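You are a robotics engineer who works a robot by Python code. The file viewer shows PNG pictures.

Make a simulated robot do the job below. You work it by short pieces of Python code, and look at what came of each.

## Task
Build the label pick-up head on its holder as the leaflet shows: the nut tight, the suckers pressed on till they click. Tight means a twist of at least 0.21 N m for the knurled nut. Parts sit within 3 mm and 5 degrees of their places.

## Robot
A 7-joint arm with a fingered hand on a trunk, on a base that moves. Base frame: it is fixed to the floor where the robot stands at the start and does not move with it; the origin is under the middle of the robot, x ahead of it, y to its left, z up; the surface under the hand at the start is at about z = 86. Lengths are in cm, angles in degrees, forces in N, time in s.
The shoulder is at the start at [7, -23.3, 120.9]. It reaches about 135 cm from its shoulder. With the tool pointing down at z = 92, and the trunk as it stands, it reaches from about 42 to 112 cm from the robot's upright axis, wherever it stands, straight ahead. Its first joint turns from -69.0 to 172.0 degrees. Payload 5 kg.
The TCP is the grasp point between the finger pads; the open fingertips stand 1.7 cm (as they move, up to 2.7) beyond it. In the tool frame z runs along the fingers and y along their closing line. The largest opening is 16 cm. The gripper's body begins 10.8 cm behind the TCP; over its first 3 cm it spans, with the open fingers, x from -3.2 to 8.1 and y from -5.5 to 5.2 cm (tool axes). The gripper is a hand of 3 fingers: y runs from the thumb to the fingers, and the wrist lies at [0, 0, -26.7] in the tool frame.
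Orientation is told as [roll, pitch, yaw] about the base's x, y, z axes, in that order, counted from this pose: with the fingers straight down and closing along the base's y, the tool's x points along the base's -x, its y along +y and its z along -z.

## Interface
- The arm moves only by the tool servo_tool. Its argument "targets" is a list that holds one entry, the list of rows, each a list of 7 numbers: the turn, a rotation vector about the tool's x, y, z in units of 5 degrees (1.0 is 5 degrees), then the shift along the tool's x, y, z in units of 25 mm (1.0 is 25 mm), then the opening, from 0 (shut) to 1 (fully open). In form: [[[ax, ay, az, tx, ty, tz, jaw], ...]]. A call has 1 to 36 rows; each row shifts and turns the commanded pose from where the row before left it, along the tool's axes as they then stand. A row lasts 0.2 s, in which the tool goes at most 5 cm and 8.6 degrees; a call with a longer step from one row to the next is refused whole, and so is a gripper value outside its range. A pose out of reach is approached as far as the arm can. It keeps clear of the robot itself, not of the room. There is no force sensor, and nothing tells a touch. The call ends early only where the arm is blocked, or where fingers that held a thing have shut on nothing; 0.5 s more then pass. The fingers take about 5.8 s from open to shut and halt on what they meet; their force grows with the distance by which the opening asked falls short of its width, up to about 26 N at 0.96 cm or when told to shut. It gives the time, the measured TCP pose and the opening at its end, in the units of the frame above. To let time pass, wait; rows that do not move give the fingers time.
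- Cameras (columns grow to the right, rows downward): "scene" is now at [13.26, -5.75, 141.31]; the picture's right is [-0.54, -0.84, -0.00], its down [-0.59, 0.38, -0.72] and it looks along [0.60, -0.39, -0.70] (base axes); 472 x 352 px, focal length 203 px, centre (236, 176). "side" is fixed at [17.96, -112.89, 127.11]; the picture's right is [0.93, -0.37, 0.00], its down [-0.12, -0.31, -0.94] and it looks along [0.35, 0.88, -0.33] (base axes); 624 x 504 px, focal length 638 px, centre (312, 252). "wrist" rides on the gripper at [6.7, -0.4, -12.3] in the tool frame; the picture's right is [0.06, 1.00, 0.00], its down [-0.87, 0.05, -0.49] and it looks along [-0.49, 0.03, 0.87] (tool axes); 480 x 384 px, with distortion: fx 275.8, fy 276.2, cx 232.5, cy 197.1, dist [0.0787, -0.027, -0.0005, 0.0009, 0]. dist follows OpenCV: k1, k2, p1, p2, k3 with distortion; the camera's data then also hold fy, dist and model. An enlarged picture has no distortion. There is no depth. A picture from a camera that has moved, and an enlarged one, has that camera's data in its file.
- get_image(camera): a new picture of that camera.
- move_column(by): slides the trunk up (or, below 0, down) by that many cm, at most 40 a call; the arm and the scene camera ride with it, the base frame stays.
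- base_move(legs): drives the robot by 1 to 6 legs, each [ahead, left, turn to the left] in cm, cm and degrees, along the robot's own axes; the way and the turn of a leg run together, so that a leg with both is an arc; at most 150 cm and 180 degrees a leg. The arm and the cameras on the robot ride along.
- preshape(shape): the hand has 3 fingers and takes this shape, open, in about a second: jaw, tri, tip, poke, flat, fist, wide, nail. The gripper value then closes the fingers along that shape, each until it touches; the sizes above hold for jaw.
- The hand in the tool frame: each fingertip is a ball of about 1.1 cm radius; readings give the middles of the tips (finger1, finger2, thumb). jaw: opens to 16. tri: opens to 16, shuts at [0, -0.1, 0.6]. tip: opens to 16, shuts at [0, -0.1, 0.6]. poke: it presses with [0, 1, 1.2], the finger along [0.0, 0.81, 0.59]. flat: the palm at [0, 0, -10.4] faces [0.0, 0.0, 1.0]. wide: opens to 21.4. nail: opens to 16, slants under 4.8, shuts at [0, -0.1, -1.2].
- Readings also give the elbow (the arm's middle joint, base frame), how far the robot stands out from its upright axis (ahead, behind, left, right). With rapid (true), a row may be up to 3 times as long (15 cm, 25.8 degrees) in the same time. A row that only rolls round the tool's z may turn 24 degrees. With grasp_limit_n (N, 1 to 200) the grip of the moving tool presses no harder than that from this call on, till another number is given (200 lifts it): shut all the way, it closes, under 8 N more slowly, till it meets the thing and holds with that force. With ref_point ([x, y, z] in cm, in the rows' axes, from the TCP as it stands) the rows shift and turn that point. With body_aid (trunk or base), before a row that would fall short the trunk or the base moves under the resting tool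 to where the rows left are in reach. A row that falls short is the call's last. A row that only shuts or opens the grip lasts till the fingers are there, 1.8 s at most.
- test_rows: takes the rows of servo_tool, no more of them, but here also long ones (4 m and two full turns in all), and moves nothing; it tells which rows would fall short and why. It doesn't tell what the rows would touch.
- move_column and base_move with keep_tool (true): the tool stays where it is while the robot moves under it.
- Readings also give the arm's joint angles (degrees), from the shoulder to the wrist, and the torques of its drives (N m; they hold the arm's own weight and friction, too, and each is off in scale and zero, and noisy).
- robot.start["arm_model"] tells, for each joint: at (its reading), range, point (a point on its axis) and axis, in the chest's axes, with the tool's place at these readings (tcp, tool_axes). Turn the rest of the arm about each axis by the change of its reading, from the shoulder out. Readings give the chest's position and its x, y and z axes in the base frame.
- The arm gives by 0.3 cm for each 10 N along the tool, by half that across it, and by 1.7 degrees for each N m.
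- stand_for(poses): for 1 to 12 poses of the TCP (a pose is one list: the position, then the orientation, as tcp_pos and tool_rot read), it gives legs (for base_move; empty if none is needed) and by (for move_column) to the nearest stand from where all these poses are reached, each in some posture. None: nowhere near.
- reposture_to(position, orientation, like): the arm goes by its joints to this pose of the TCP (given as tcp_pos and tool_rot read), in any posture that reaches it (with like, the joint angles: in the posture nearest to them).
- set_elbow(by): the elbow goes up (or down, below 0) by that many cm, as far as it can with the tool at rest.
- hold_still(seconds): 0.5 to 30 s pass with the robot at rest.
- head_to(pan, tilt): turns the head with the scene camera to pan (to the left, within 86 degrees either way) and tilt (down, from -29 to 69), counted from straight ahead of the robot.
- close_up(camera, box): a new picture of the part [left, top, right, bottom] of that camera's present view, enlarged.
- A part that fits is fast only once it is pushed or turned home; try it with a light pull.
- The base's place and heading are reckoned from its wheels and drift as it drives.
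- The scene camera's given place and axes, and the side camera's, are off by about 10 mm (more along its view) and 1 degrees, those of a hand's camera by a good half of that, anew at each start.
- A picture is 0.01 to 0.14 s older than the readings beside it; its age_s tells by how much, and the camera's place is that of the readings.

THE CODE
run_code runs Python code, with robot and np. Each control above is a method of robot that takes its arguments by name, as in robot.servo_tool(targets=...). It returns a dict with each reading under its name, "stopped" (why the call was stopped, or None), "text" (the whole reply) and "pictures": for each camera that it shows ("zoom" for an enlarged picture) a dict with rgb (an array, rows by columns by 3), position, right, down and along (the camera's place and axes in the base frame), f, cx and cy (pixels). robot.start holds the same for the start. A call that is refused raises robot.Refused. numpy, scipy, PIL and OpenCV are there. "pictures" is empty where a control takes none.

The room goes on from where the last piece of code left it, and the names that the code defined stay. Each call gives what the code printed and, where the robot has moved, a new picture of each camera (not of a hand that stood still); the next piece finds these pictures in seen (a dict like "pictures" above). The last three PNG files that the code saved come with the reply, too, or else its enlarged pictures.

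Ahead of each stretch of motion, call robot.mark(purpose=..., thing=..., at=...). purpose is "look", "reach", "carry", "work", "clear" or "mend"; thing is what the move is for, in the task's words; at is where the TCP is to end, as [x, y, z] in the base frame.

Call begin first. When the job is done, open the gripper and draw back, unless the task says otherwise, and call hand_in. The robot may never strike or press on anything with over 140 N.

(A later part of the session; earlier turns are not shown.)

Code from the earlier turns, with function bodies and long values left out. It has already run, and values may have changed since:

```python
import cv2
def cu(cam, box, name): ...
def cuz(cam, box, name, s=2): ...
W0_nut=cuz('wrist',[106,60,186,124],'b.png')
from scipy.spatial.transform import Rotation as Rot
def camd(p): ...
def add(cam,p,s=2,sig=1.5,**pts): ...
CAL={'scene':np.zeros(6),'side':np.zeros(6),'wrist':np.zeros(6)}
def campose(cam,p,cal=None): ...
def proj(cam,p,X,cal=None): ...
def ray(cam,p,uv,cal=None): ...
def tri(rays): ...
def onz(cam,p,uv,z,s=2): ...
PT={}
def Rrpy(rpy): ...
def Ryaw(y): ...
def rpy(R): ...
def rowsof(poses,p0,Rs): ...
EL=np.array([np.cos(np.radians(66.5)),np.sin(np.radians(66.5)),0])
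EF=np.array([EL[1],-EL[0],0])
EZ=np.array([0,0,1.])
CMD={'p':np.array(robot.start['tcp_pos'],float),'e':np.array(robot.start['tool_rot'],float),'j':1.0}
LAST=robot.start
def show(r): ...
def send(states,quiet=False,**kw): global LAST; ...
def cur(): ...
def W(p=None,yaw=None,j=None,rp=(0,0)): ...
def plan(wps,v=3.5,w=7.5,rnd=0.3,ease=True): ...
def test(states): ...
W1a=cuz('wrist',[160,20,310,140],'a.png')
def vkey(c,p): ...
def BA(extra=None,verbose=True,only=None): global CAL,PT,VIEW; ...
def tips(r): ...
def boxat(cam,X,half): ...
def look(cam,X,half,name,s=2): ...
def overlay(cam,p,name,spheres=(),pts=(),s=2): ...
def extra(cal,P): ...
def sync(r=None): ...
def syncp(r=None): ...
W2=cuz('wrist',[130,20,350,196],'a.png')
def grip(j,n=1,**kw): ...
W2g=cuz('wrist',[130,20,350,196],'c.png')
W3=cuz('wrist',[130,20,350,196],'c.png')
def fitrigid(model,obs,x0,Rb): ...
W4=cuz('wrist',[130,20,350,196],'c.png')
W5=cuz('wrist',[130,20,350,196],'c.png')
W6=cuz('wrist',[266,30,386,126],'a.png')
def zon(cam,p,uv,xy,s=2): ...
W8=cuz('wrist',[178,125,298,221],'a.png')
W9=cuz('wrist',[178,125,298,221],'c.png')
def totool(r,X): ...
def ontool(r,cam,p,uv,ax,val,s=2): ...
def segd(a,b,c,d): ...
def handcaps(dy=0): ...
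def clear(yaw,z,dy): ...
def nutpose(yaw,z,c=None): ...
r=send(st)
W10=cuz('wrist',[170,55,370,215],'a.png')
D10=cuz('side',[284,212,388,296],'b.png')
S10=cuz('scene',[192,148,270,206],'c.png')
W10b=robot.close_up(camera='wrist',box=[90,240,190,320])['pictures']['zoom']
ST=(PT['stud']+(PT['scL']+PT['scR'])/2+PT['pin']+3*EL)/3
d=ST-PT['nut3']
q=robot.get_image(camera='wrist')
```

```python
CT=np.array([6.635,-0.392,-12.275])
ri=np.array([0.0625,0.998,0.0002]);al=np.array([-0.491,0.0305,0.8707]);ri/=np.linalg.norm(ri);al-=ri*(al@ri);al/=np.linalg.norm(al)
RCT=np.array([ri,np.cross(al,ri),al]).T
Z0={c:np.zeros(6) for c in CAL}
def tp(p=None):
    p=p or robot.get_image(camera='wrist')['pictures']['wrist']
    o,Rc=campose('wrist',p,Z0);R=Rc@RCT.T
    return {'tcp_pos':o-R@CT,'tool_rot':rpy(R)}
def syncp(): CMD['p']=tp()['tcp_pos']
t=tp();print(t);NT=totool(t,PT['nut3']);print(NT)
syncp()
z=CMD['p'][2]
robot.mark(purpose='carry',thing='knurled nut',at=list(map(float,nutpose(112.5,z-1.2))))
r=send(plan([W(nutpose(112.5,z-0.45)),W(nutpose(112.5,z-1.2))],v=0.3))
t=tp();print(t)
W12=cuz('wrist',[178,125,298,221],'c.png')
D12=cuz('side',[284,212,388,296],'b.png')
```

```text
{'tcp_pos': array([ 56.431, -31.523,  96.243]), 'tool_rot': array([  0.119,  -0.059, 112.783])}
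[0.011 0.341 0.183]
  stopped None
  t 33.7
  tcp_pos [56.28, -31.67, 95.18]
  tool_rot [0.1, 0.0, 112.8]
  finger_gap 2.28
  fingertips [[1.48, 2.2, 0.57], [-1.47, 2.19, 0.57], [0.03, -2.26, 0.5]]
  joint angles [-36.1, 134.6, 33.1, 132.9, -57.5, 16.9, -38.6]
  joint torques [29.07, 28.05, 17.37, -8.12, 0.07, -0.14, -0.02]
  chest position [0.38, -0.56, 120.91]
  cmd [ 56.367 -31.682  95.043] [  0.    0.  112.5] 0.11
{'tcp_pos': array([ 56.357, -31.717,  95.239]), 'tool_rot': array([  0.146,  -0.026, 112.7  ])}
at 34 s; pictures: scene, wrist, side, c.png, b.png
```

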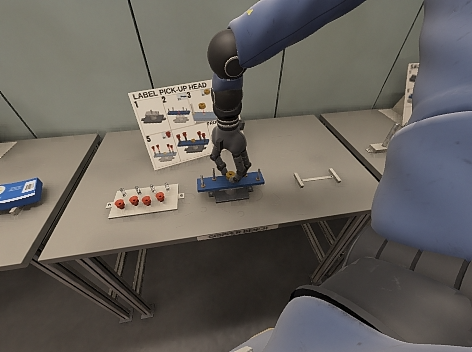

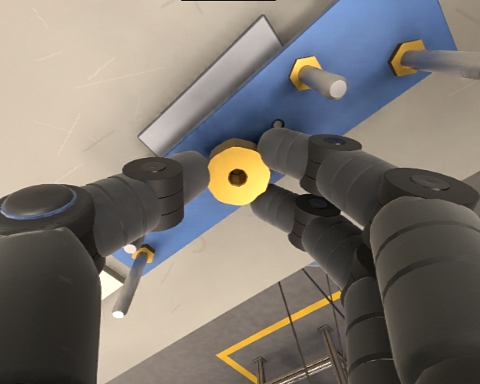

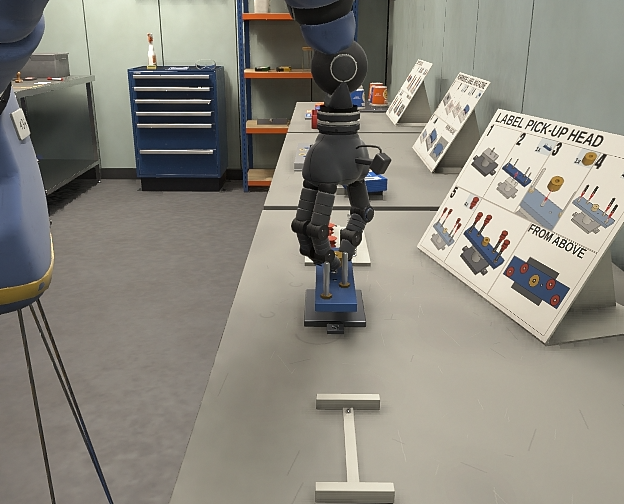

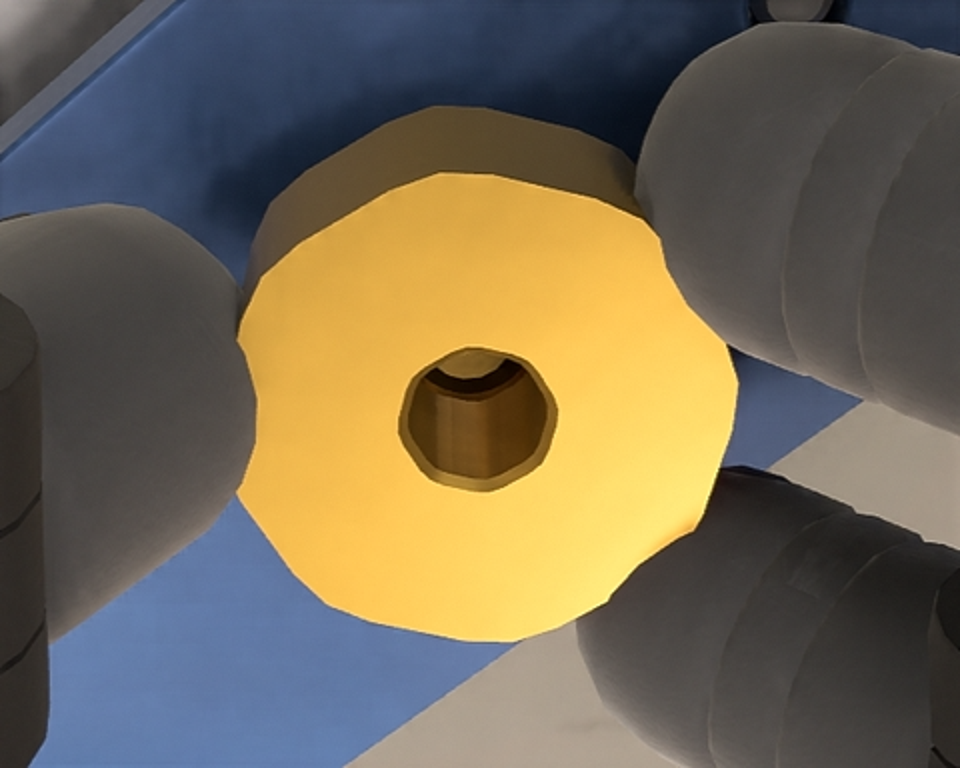

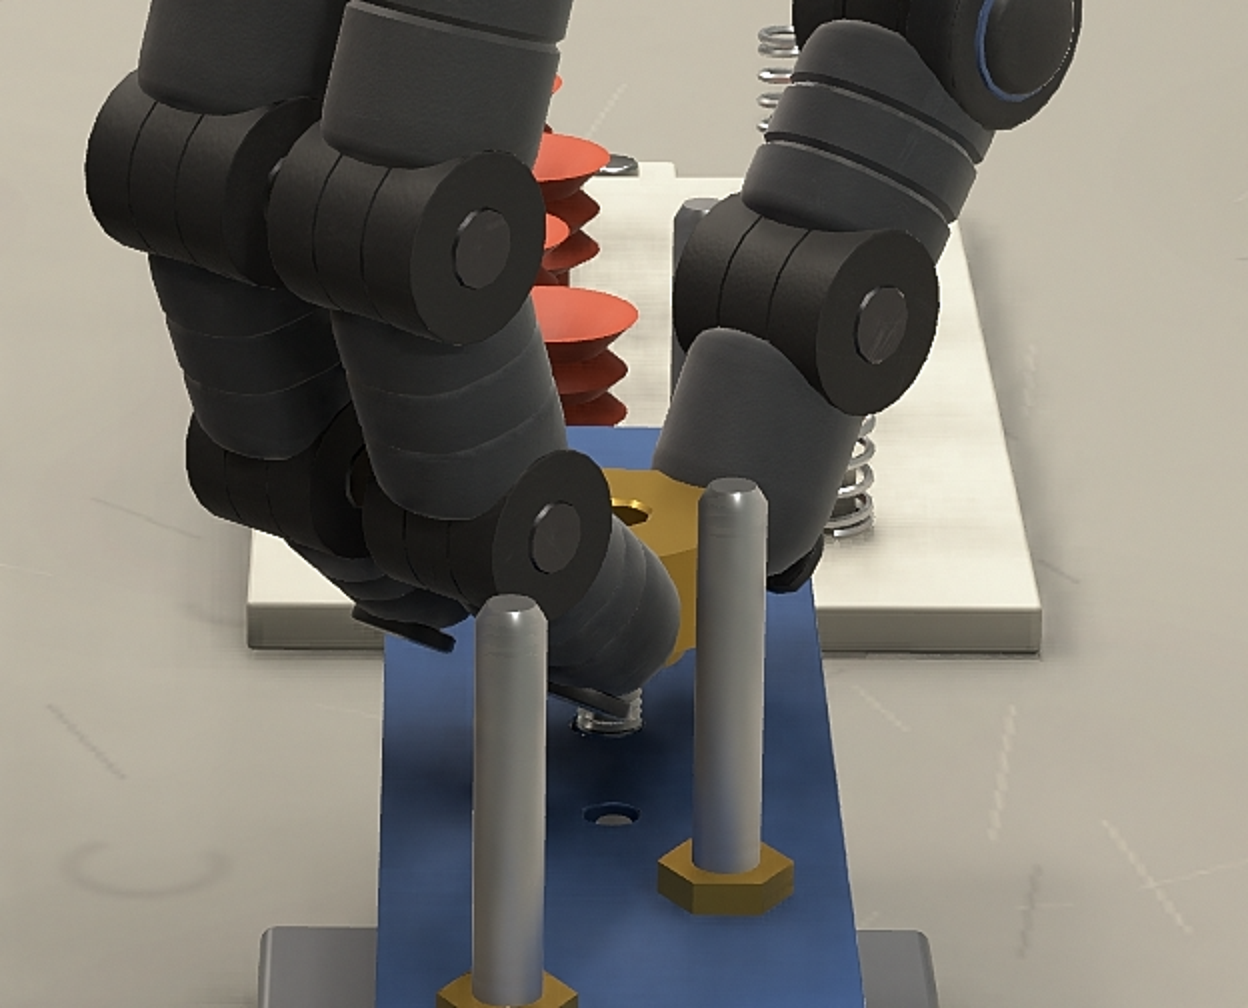

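```python
AM=robot.start['arm_model']
def jac(q):
    P=np.array(AM['point'],float);A=np.array(AM['axis'],float);t=np.array(AM['tcp'],float)
    for i in range(7):
        R=Rot.from_rotvec(A[i]/np.linalg.norm(A[i])*np.radians(q[i]-AM['at'][i])).as_matrix()
        P[i+1:]=P[i]+(P[i+1:]-P[i])@R.T;A[i+1:]=A[i+1:]@R.T;t=P[i]+R@(t-P[i])
    return np.cross(A,(t-P)/100),A
def force(r,r0):
    Jv,A=jac(r['joint angles']);dt=np.array(r['joint torques'])-np.array(r0['joint torques'])
    w=1/np.array([.7,.7,.6,.5,.08,.08,.05])
    return np.linalg.lstsq(-Jv*w[:,None],dt*w,rcond=None)[0]
rfree=r
r=send(plan([W(CMD['p']-0.35*EZ-0.02*EF)],v=0.2))
print(tp(),force(r,rfree))
W13=cuz('wrist',[178,125,298,221],'c.png')
D13=cuz('side',[284,212,388,296],'b.png')
```

```text
stopped None
  t 34.8
  tcp_pos [56.23, -31.56, 94.71]
  tool_rot [0.1, 0.0, 112.8]
  finger_gap 2.28
  fingertips [[1.48, 2.2, 0.57], [-1.47, 2.19, 0.57], [0.03, -2.26, 0.5]]
  joint angles [-36.6, 134.8, 33.1, 133.0, -57.2, 16.4, -38.4]
  joint torques [28.65, 28.11, 17.72, -8.36, 0.56, -0.25, -0.1]
  chest position [0.37, -0.56, 120.91]
  cmd [ 56.349 -31.674  94.693] [  0.    0.  112.5] 0.11
{'tcp_pos': array([ 56.325, -31.592,  94.652]), 'tool_rot': array([  0.118,   0.029, 112.813])} [-0.798 -1.222  1.086]
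at 35 s; pictures: scene, wrist, side, c.png, b.png
```

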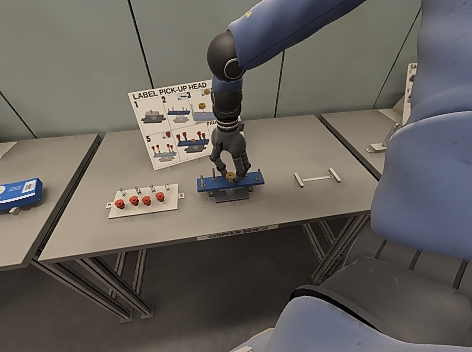

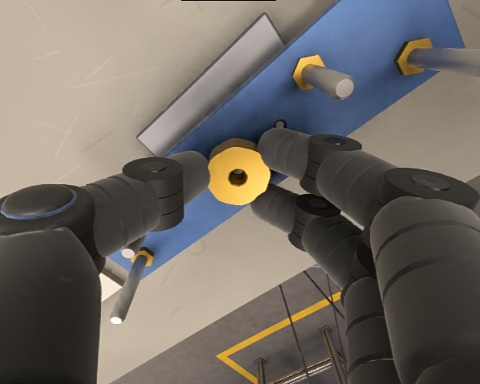

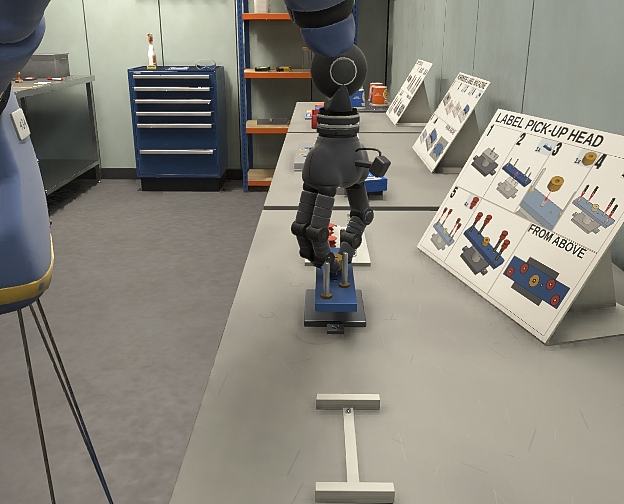

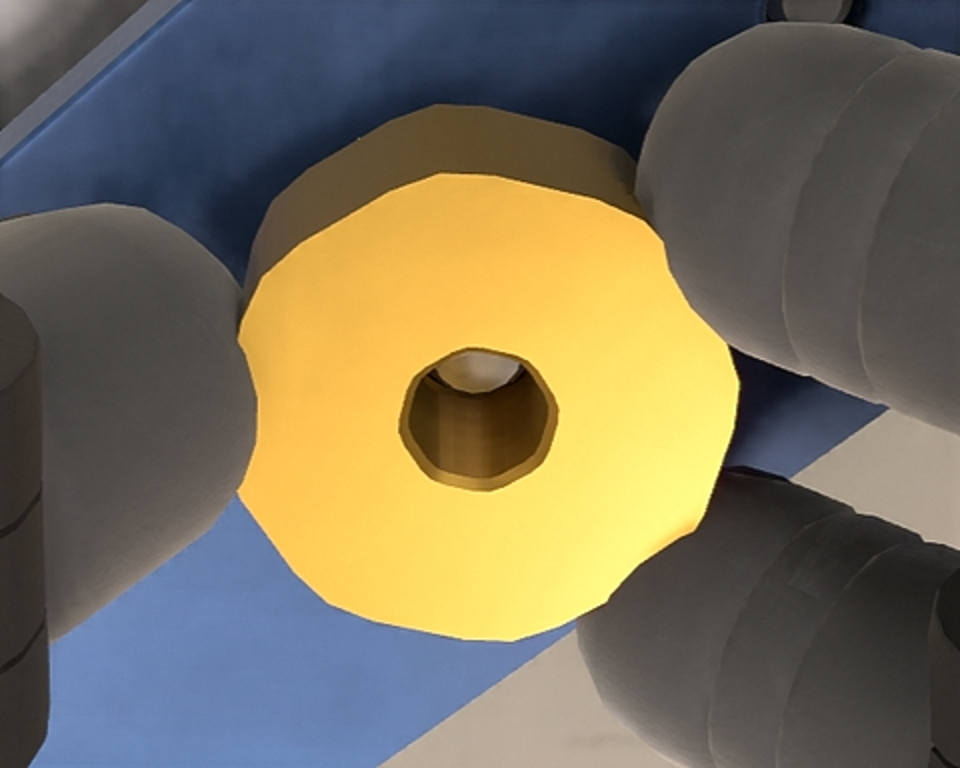

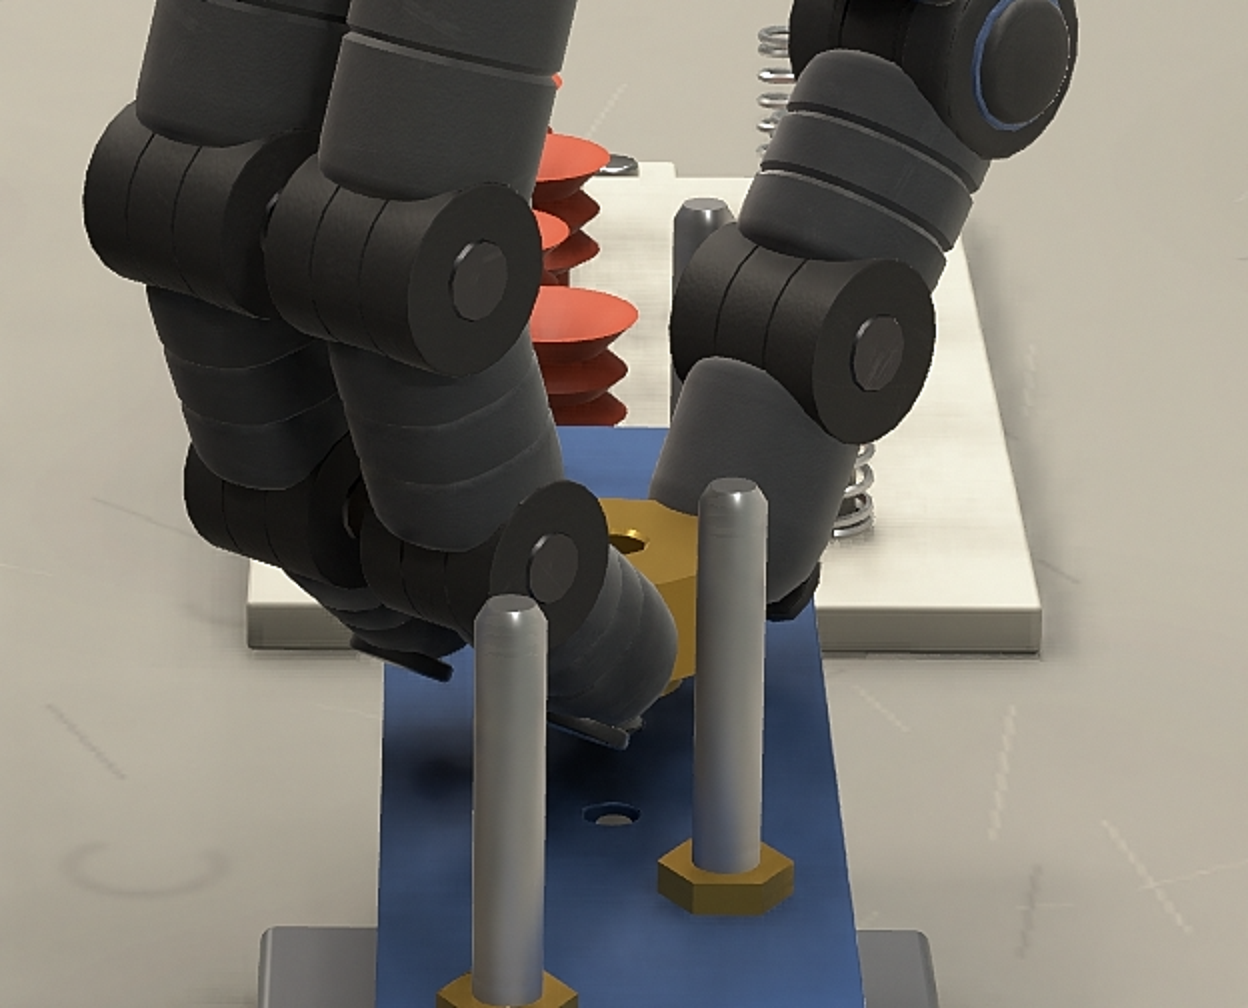

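```python
r=send(plan([W(CMD['p']-0.3*EZ-0.02*EL)],v=0.2))
print(tp(),force(r,rfree))
W14=cuz('wrist',[178,125,298,221],'c.png')
D14=cuz('side',[284,212,388,296],'b.png')
```

```text
stopped None
  t 35.6
  tcp_pos [56.33, -31.64, 94.67]
  tool_rot [0.1, 0.0, 112.8]
  finger_gap 2.28
  fingertips [[1.48, 2.2, 0.57], [-1.47, 2.19, 0.57], [0.03, -2.26, 0.5]]
  joint angles [-36.8, 134.8, 33.0, 132.9, -57.1, 16.3, -38.5]
  joint torques [27.5, 28.98, 17.1, -9.7, 0.96, -0.65, -0.08]
  chest position [0.41, -0.58, 120.9]
  cmd [ 56.341 -31.692  94.393] [  0.    0.  112.5] 0.11
{'tcp_pos': array([ 56.319, -31.607,  94.594]), 'tool_rot': array([  0.103,   0.103, 112.667])} [-2.696 -1.832  3.949]
at 36 s; pictures: scene, wrist, side, c.png, b.png
```

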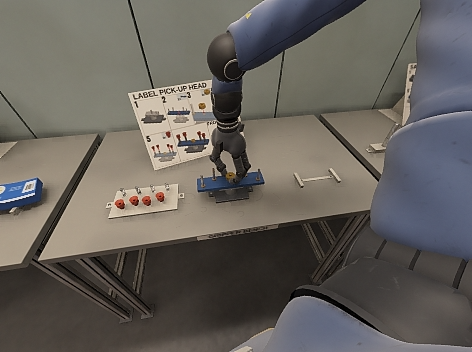

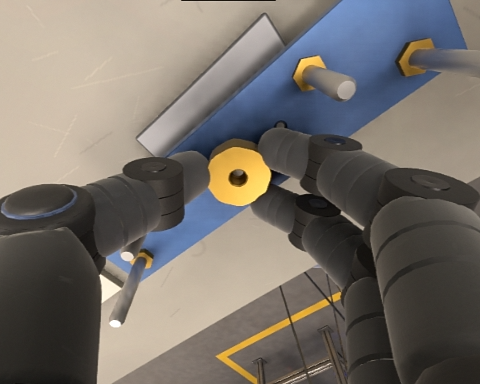

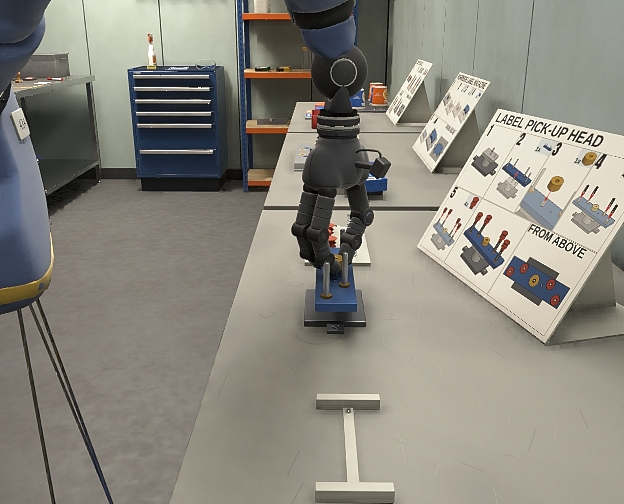

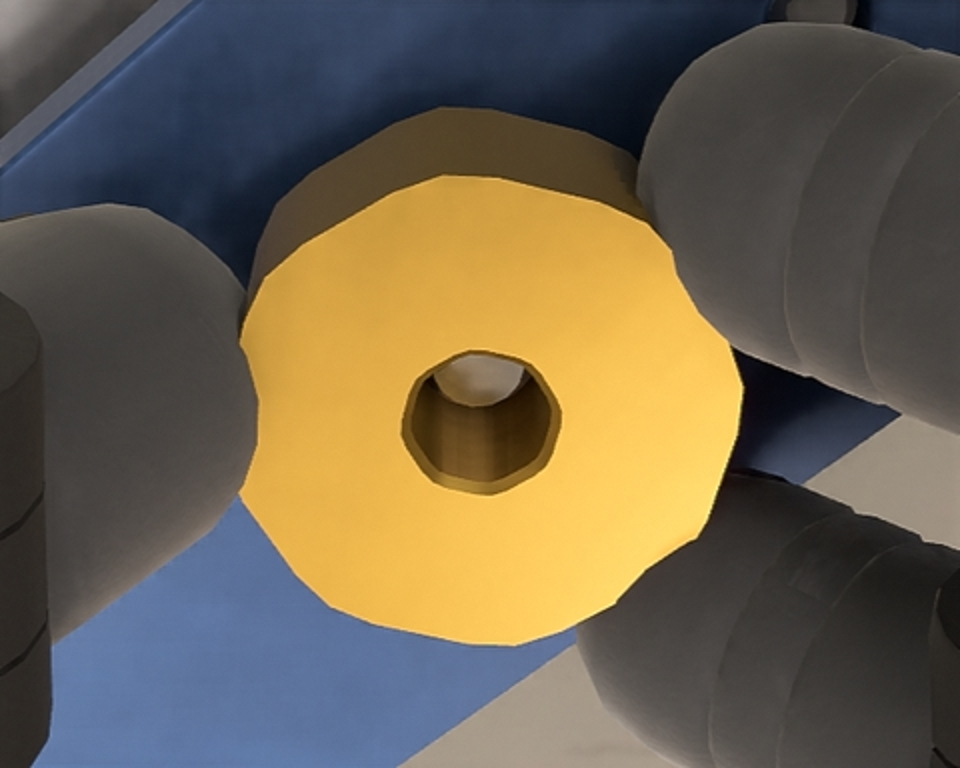

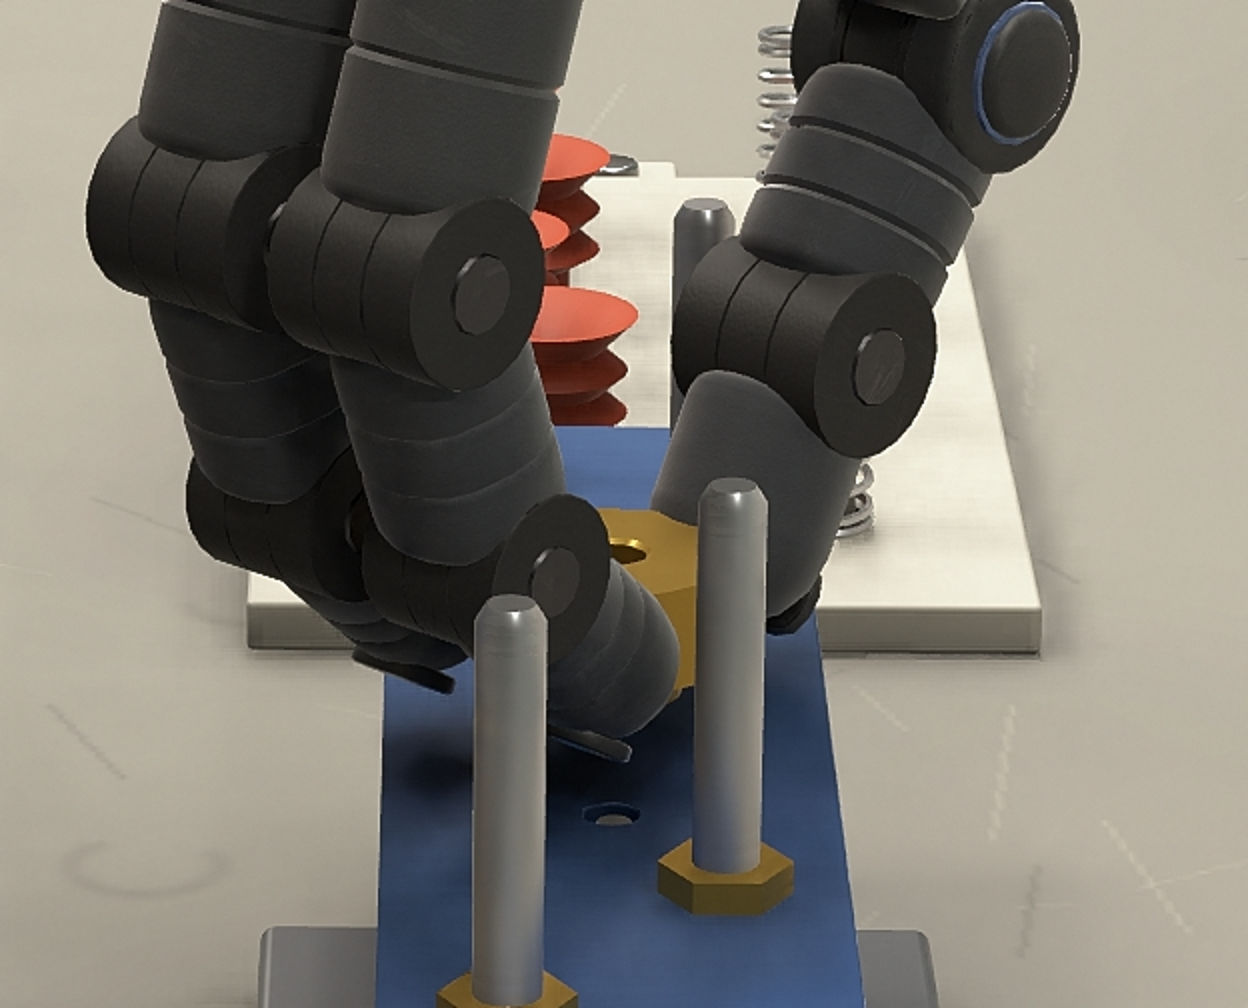

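```python
REF=[0.0,0.36,0.0]
def rollrows(rows,quiet=True,**kw):
    """rows: (deg clockwise from above, world shift or None, jaw), about the nut's axis"""
    global LAST
    R=Rrpy(CMD['e']);c=CMD['p']+R@np.array(REF);e=CMD['e'].copy();out=[]
    for a,d,j in rows:
        d=np.zeros(3) if d is None else np.array(d,float)
        out.append([0,0,a/5,*map(float,(Rrpy(e).T@d)/2.5),j]);c=c+d;e[2]-=a
    r=robot.servo_tool(targets=[out],ref_point=REF,**kw);LAST=r
    CMD.update(p=c-Rrpy(e)@np.array(REF),e=e,j=rows[-1][2])
    if r['stopped']: print(r['text'])
    if not quiet: show(r)
    return r
robot.mark(purpose='work',thing='knurled nut',at=[56.2,-32.1,94.0])
r=rollrows([(4,[-.04,-.03,0],.11)]+[(22.5,None,.11)]*4,quiet=False)
print(tp(),force(r,rfree))
W15=cuz('wrist',[178,125,298,221],'c.png')
D15=cuz('side',[284,212,388,296],'b.png')
S15=cuz('scene',[192,148,270,206],'a.png')
```

```text
stopped None
  t 37.1
  tcp_pos [56.21, -32.12, 94.54]
  tool_rot [0.2, -0.1, 18.3]
  finger_gap 2.29
  fingertips [[1.48, 2.2, 0.57], [-1.47, 2.19, 0.57], [0.03, -2.26, 0.5]]
  joint angles [-40.5, 130.2, 39.4, 132.9, -63.3, 15.4, 54.9]
  joint torques [27.01, 27.92, 16.97, -5.91, -0.25, 0.81, -0.12]
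  chest position [0.41, -0.56, 120.89]
  cmd [ 56.082 -32.202  94.393] [ 0.   0.  18.5] 0.11
{'tcp_pos': array([ 56.281, -32.05 ,  94.689]), 'tool_rot': array([ 0.202, -0.112, 18.169])} [ 3.67  -0.201  0.917]
at 37 s; pictures: scene, wrist, side, c.png, b.png, a.png
```

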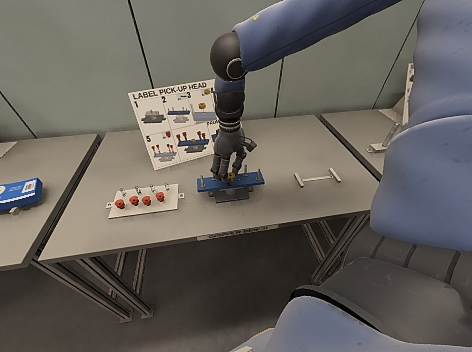

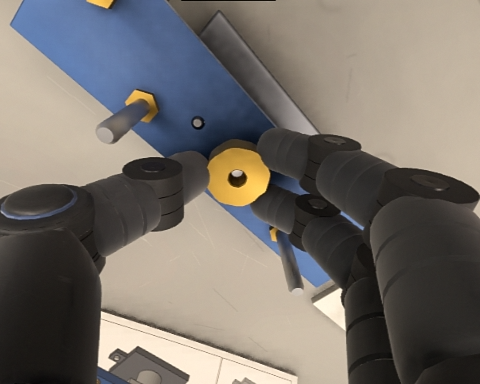

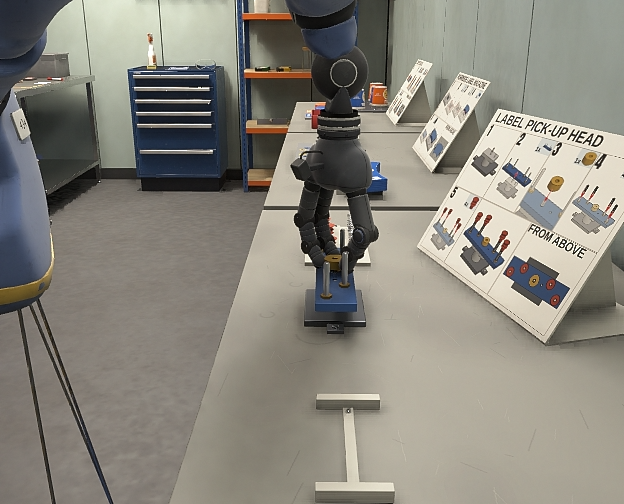

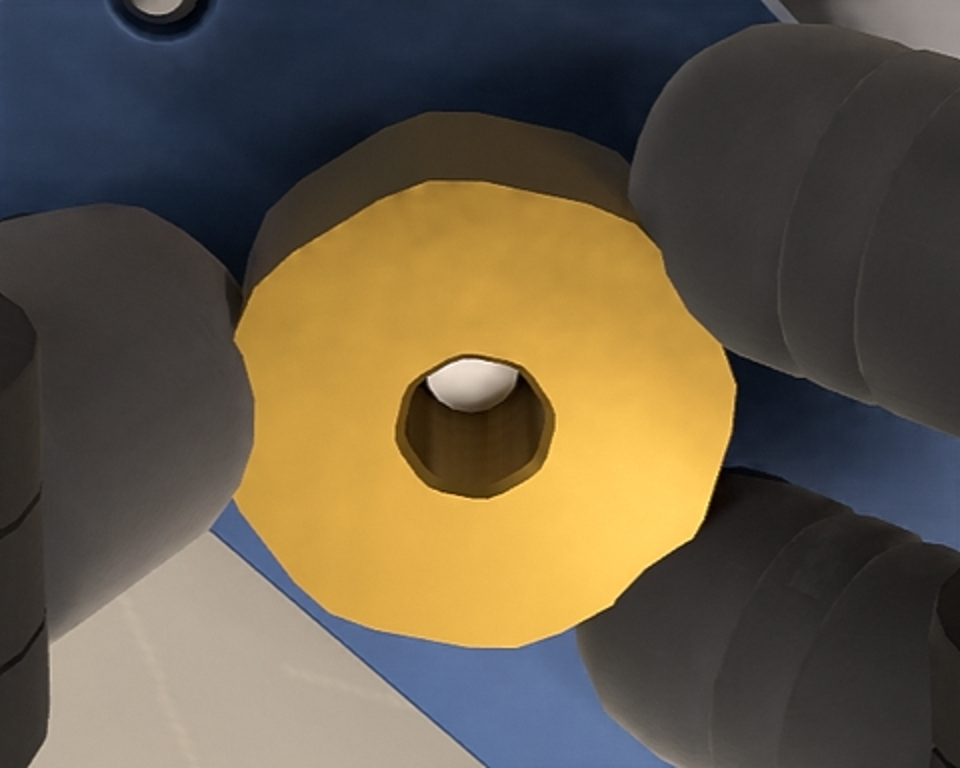

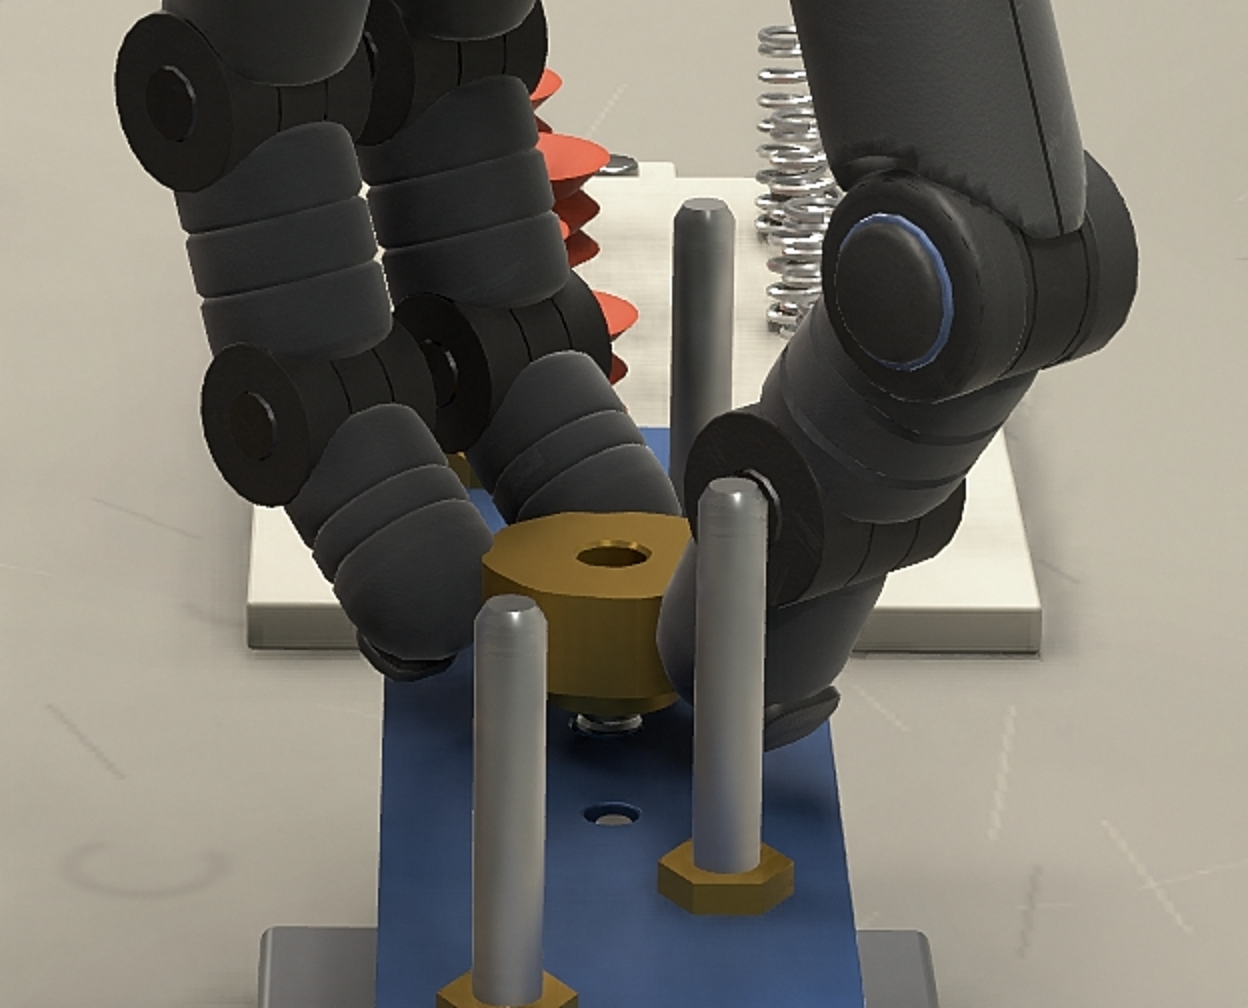

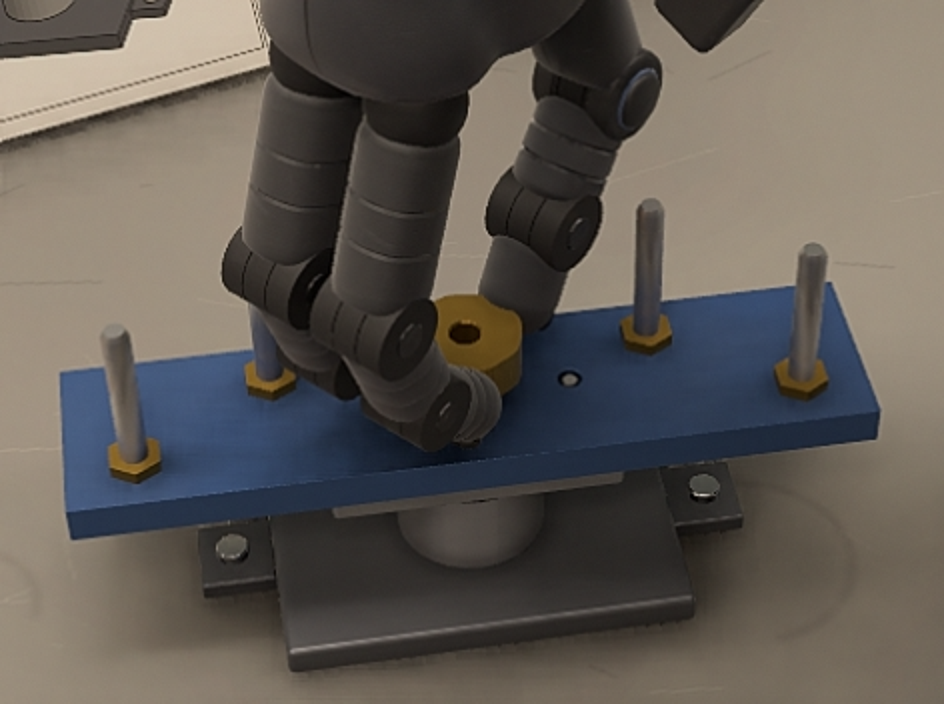

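```python
def zoom(cam,box): return robot.close_up(camera=cam,box=box)['pictures']['zoom']
def nutz(p):
    im=p['rgb'].astype(float);sub=im[262:312,284:330]
    R,G,B=sub[...,0],sub[...,1],sub[...,2]
    m=((R<68)&(R>B+8)).astype(np.uint8)
    n,lab,stt,cen=cv2.connectedComponentsWithStats(m)
    c=[i for i in range(1,n) if 22<stt[i,2]<42 and stt[i,3]<20]
    if not c: return None
    i=max(c,key=lambda i:stt[i,4]);v=262+stt[i,1]+stt[i,3]-7.2
    return round(float(zon('side',p,(cen[i][0]+284.5,cen[i][1]+262.5-1),ST,s=1)),3)
print(nutz(D15))
def stroke(dz=-0.03,dxy=(0,0),jc=.11,**kw):
    r=rollrows([(0,None,.21)]+[(-23.5,None,.21)]*4+[(0,[dxy[0],dxy[1],dz],.18),(0,None,jc)]+[(23.5,None,jc)]*4,**kw)
    p=zoom('side',[284,212,388,296])
    print(r['t'],'nut z',nutz(p),'tcp',r['tcp_pos'],r['tool_rot'],'gap',r['finger_gap'],'tq',r['joint torques'][4:],'F',force(r,rfree),'q',r['joint angles'])
    return r
r=stroke(dxy=(.03,0))
for i in range(2):
    if not r['stopped']: r=stroke()
W16=cuz('wrist',[178,125,298,221],'c.png')
D16=cuz('side',[284,212,388,296],'b.png')
```

```text
94.382
41.7 nut z 94.35 tcp [56.26, -32.05, 94.35] [-0.1, -0.3, 18.4] gap 2.22 tq [-0.13, 0.71, -0.02] F [ 3.228 -0.392  0.414] q [-40.7, 130.4, 39.4, 133.1, -63.3, 14.9, 55.1]
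46.2 nut z 94.319 tcp [56.26, -32.08, 94.34] [0.0, -0.1, 18.5] gap 2.39 tq [-1.1, 0.64, -0.09] F [ 3.748  2.289 -2.098] q [-40.6, 130.4, 39.2, 133.1, -63.2, 15.0, 54.8]
50.9 nut z 94.289 tcp [56.22, -32.1, 94.32] [0.0, 0.1, 18.4] gap 2.39 tq [0.74, -0.82, 0.0] F [-2.906 -1.18  -0.867] q [-40.9, 130.3, 39.6, 133.0, -63.5, 15.1, 54.8]
at 51 s; pictures: scene, wrist, side, c.png, b.png
```

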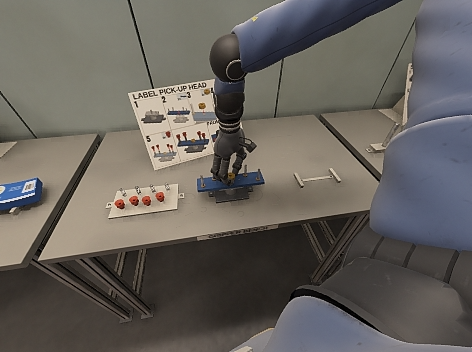

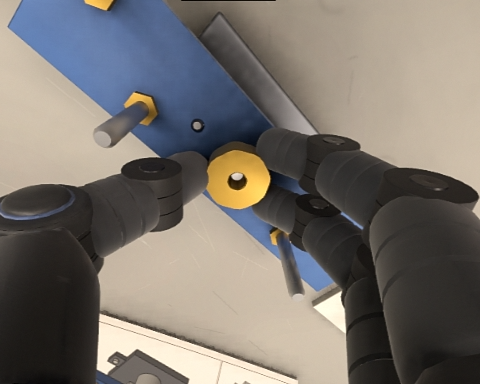

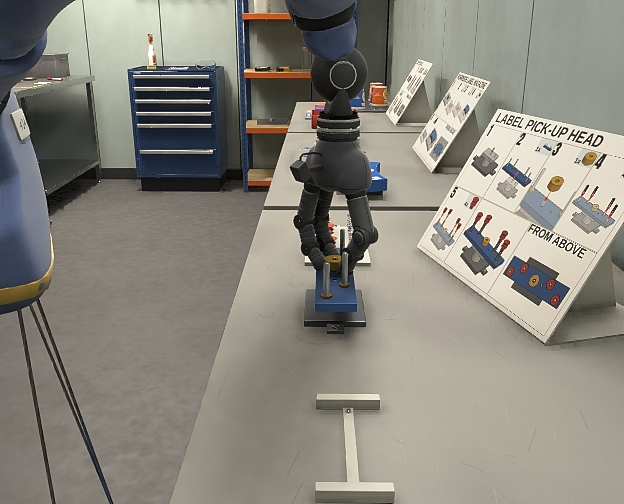

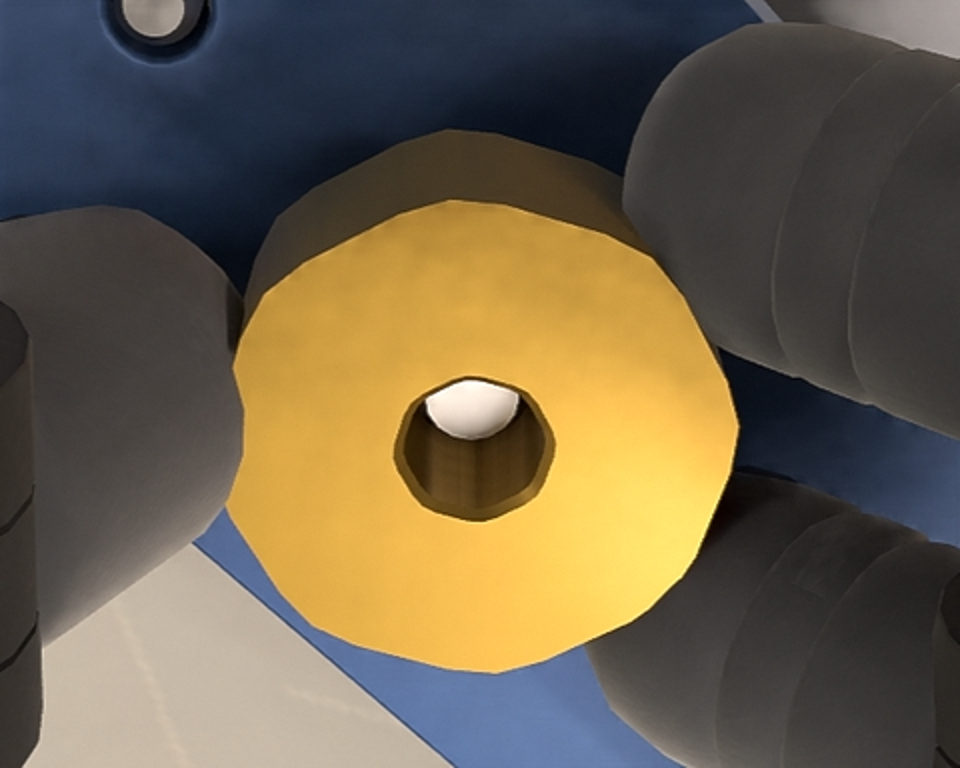

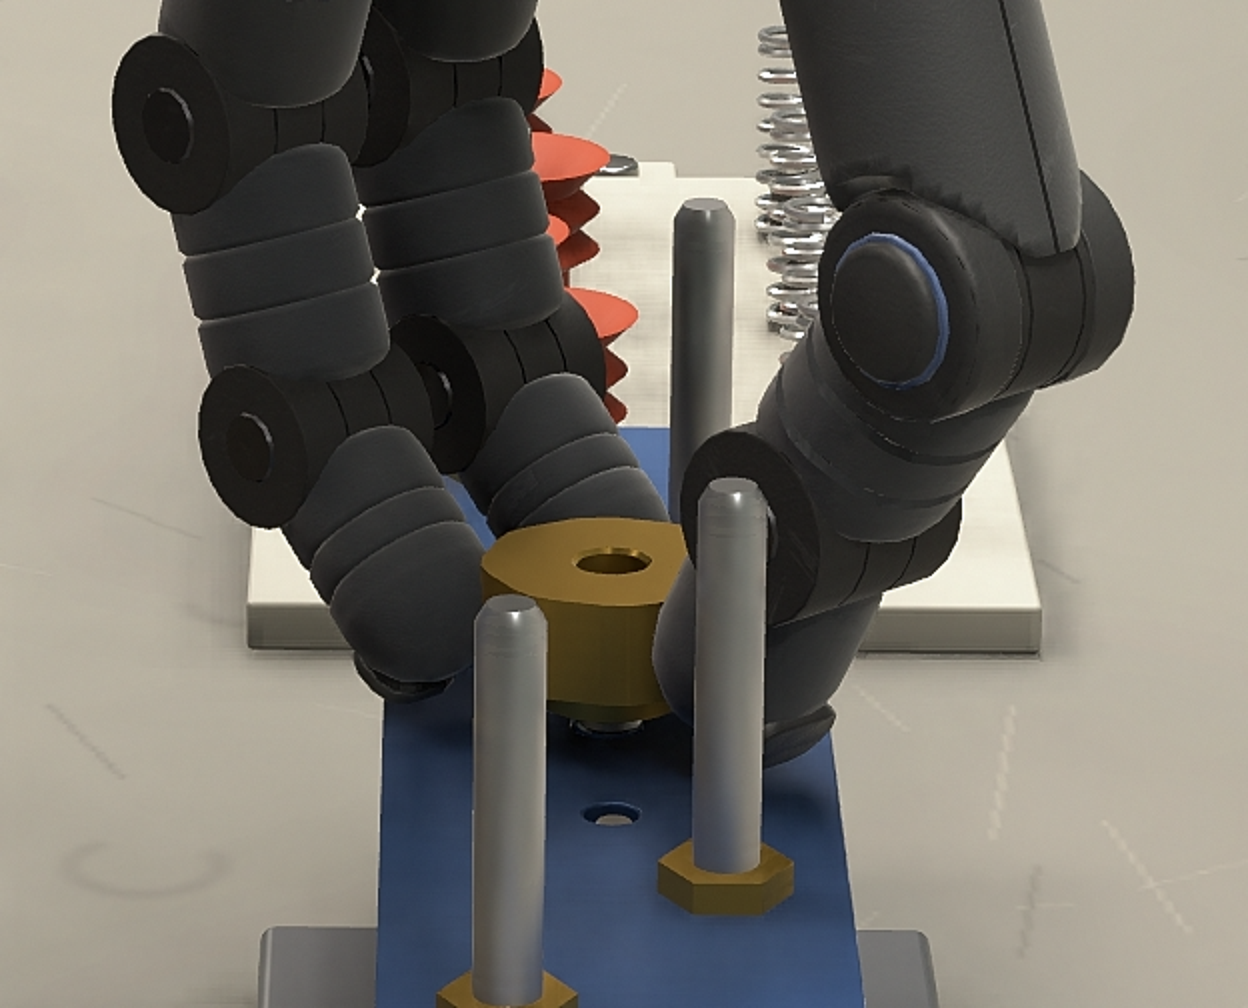

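```python
zl=94.289
for i in range(12):
    r=stroke(dz=-0.017)
    z=nutz(zoom('side',[284,212,388,296]))
    if r['stopped'] or z is None or zl-z<0.018 or r['joint torques'][6]>0.12: break
    zl=z
W16=cuz('wrist',[178,125,298,221],'c.png')
D16=cuz('side',[284,212,388,296],'b.png')
```

```text
55.4 nut z 94.26 tcp [56.21, -32.08, 94.33] [0.4, 0.0, 18.2] gap 2.39 tq [-1.08, 0.92, -0.23] F [ 4.79   1.922 -3.021] q [-40.5, 130.3, 39.1, 133.0, -63.0, 15.2, 54.9]
59.8 nut z 94.229 tcp [56.26, -32.04, 94.3] [-0.2, 0.2, 18.4] gap 2.41 tq [0.04, 0.66, -0.04] F [ 2.925 -0.787 -0.048] q [-41.0, 130.6, 39.5, 132.9, -63.4, 15.2, 54.9]
64.5 nut z 94.193 tcp [56.26, -32.02, 94.3] [0.3, 0.1, 18.5] gap 2.37 tq [-0.07, 0.66, -0.03] F [ 2.993 -0.539 -2.022] q [-40.9, 130.3, 39.4, 132.9, -63.2, 15.1, 54.7]
69.3 nut z 94.162 tcp [56.26, -32.05, 94.3] [0.1, 0.3, 18.3] gap 2.32 tq [-0.78, 0.69, -0.03] F [ 3.733  1.367 -2.577] q [-40.8, 130.7, 39.1, 132.8, -63.2, 15.4, 54.8]
73.8 nut z 94.131 tcp [56.21, -32.07, 94.34] [-0.1, 0.0, 18.7] gap 2.41 tq [-0.01, 0.02, -0.08] F [ 0.816 -0.09  -1.649] q [-40.8, 130.2, 39.6, 133.1, -63.5, 15.0, 54.7]
78.1 nut z 94.101 tcp [56.23, -32.06, 94.31] [0.2, 0.2, 18.4] gap 2.5 tq [-0.98, 0.46, -0.11] F [ 3.103  2.105 -2.926] q [-41.0, 130.2, 39.5, 132.9, -63.4, 15.1, 54.7]
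82.4 nut z 94.07 tcp [56.17, -32.05, 94.21] [0.1, -0.2, 18.5] gap 2.42 tq [-1.53, -0.01, -0.11] F [ 1.812  4.153 -0.566] q [-40.9, 130.2, 39.3, 132.9, -63.2, 14.9, 54.6]
86.7 nut z 94.036 tcp [56.22, -32.18, 94.17] [0.2, 0.0, 18.3] gap 2.36 tq [0.02, 0.16, -0.01] F [ 1.087 -0.237 -2.545] q [-40.6, 130.4, 38.9, 133.0, -62.9, 15.0, 54.7]
91.5 nut z 94.003 tcp [56.17, -32.11, 94.17] [-0.3, 0.1, 18.4] gap 2.55 tq [-0.4, -0.04, -0.09] F [0.765 1.153 0.493] q [-41.0, 130.7, 39.4, 133.0, -63.3, 14.8, 55.1]
96.3 nut z 93.971 tcp [56.21, -32.19, 94.02] [0.1, -0.1, 18.2] gap 2.36 tq [-1.0, 0.54, -0.03] F [3.453 2.08  0.058] q [-41.1, 130.3, 39.4, 133.0, -63.4, 14.8, 55.0]
100.8 nut z 93.941 tcp [56.26, -32.13, 94.21] [0.0, -0.2, 18.4] gap 2.3 tq [-1.67, 0.41, -0.02] F [ 3.521  4.03  -0.677] q [-41.1, 130.1, 39.6, 133.1, -63.4, 14.6, 54.8]
105.3 nut z 93.91 tcp [56.19, -32.2, 94.09] [-0.1, 0.2, 18.4] gap 2.43 tq [-2.31, 0.73, -0.07] F [ 5.156  5.46  -3.363] q [-40.7, 130.5, 39.1, 132.9, -63.1, 15.1, 54.8]
at 105 s; pictures: scene, wrist, side, c.png, b.png
```

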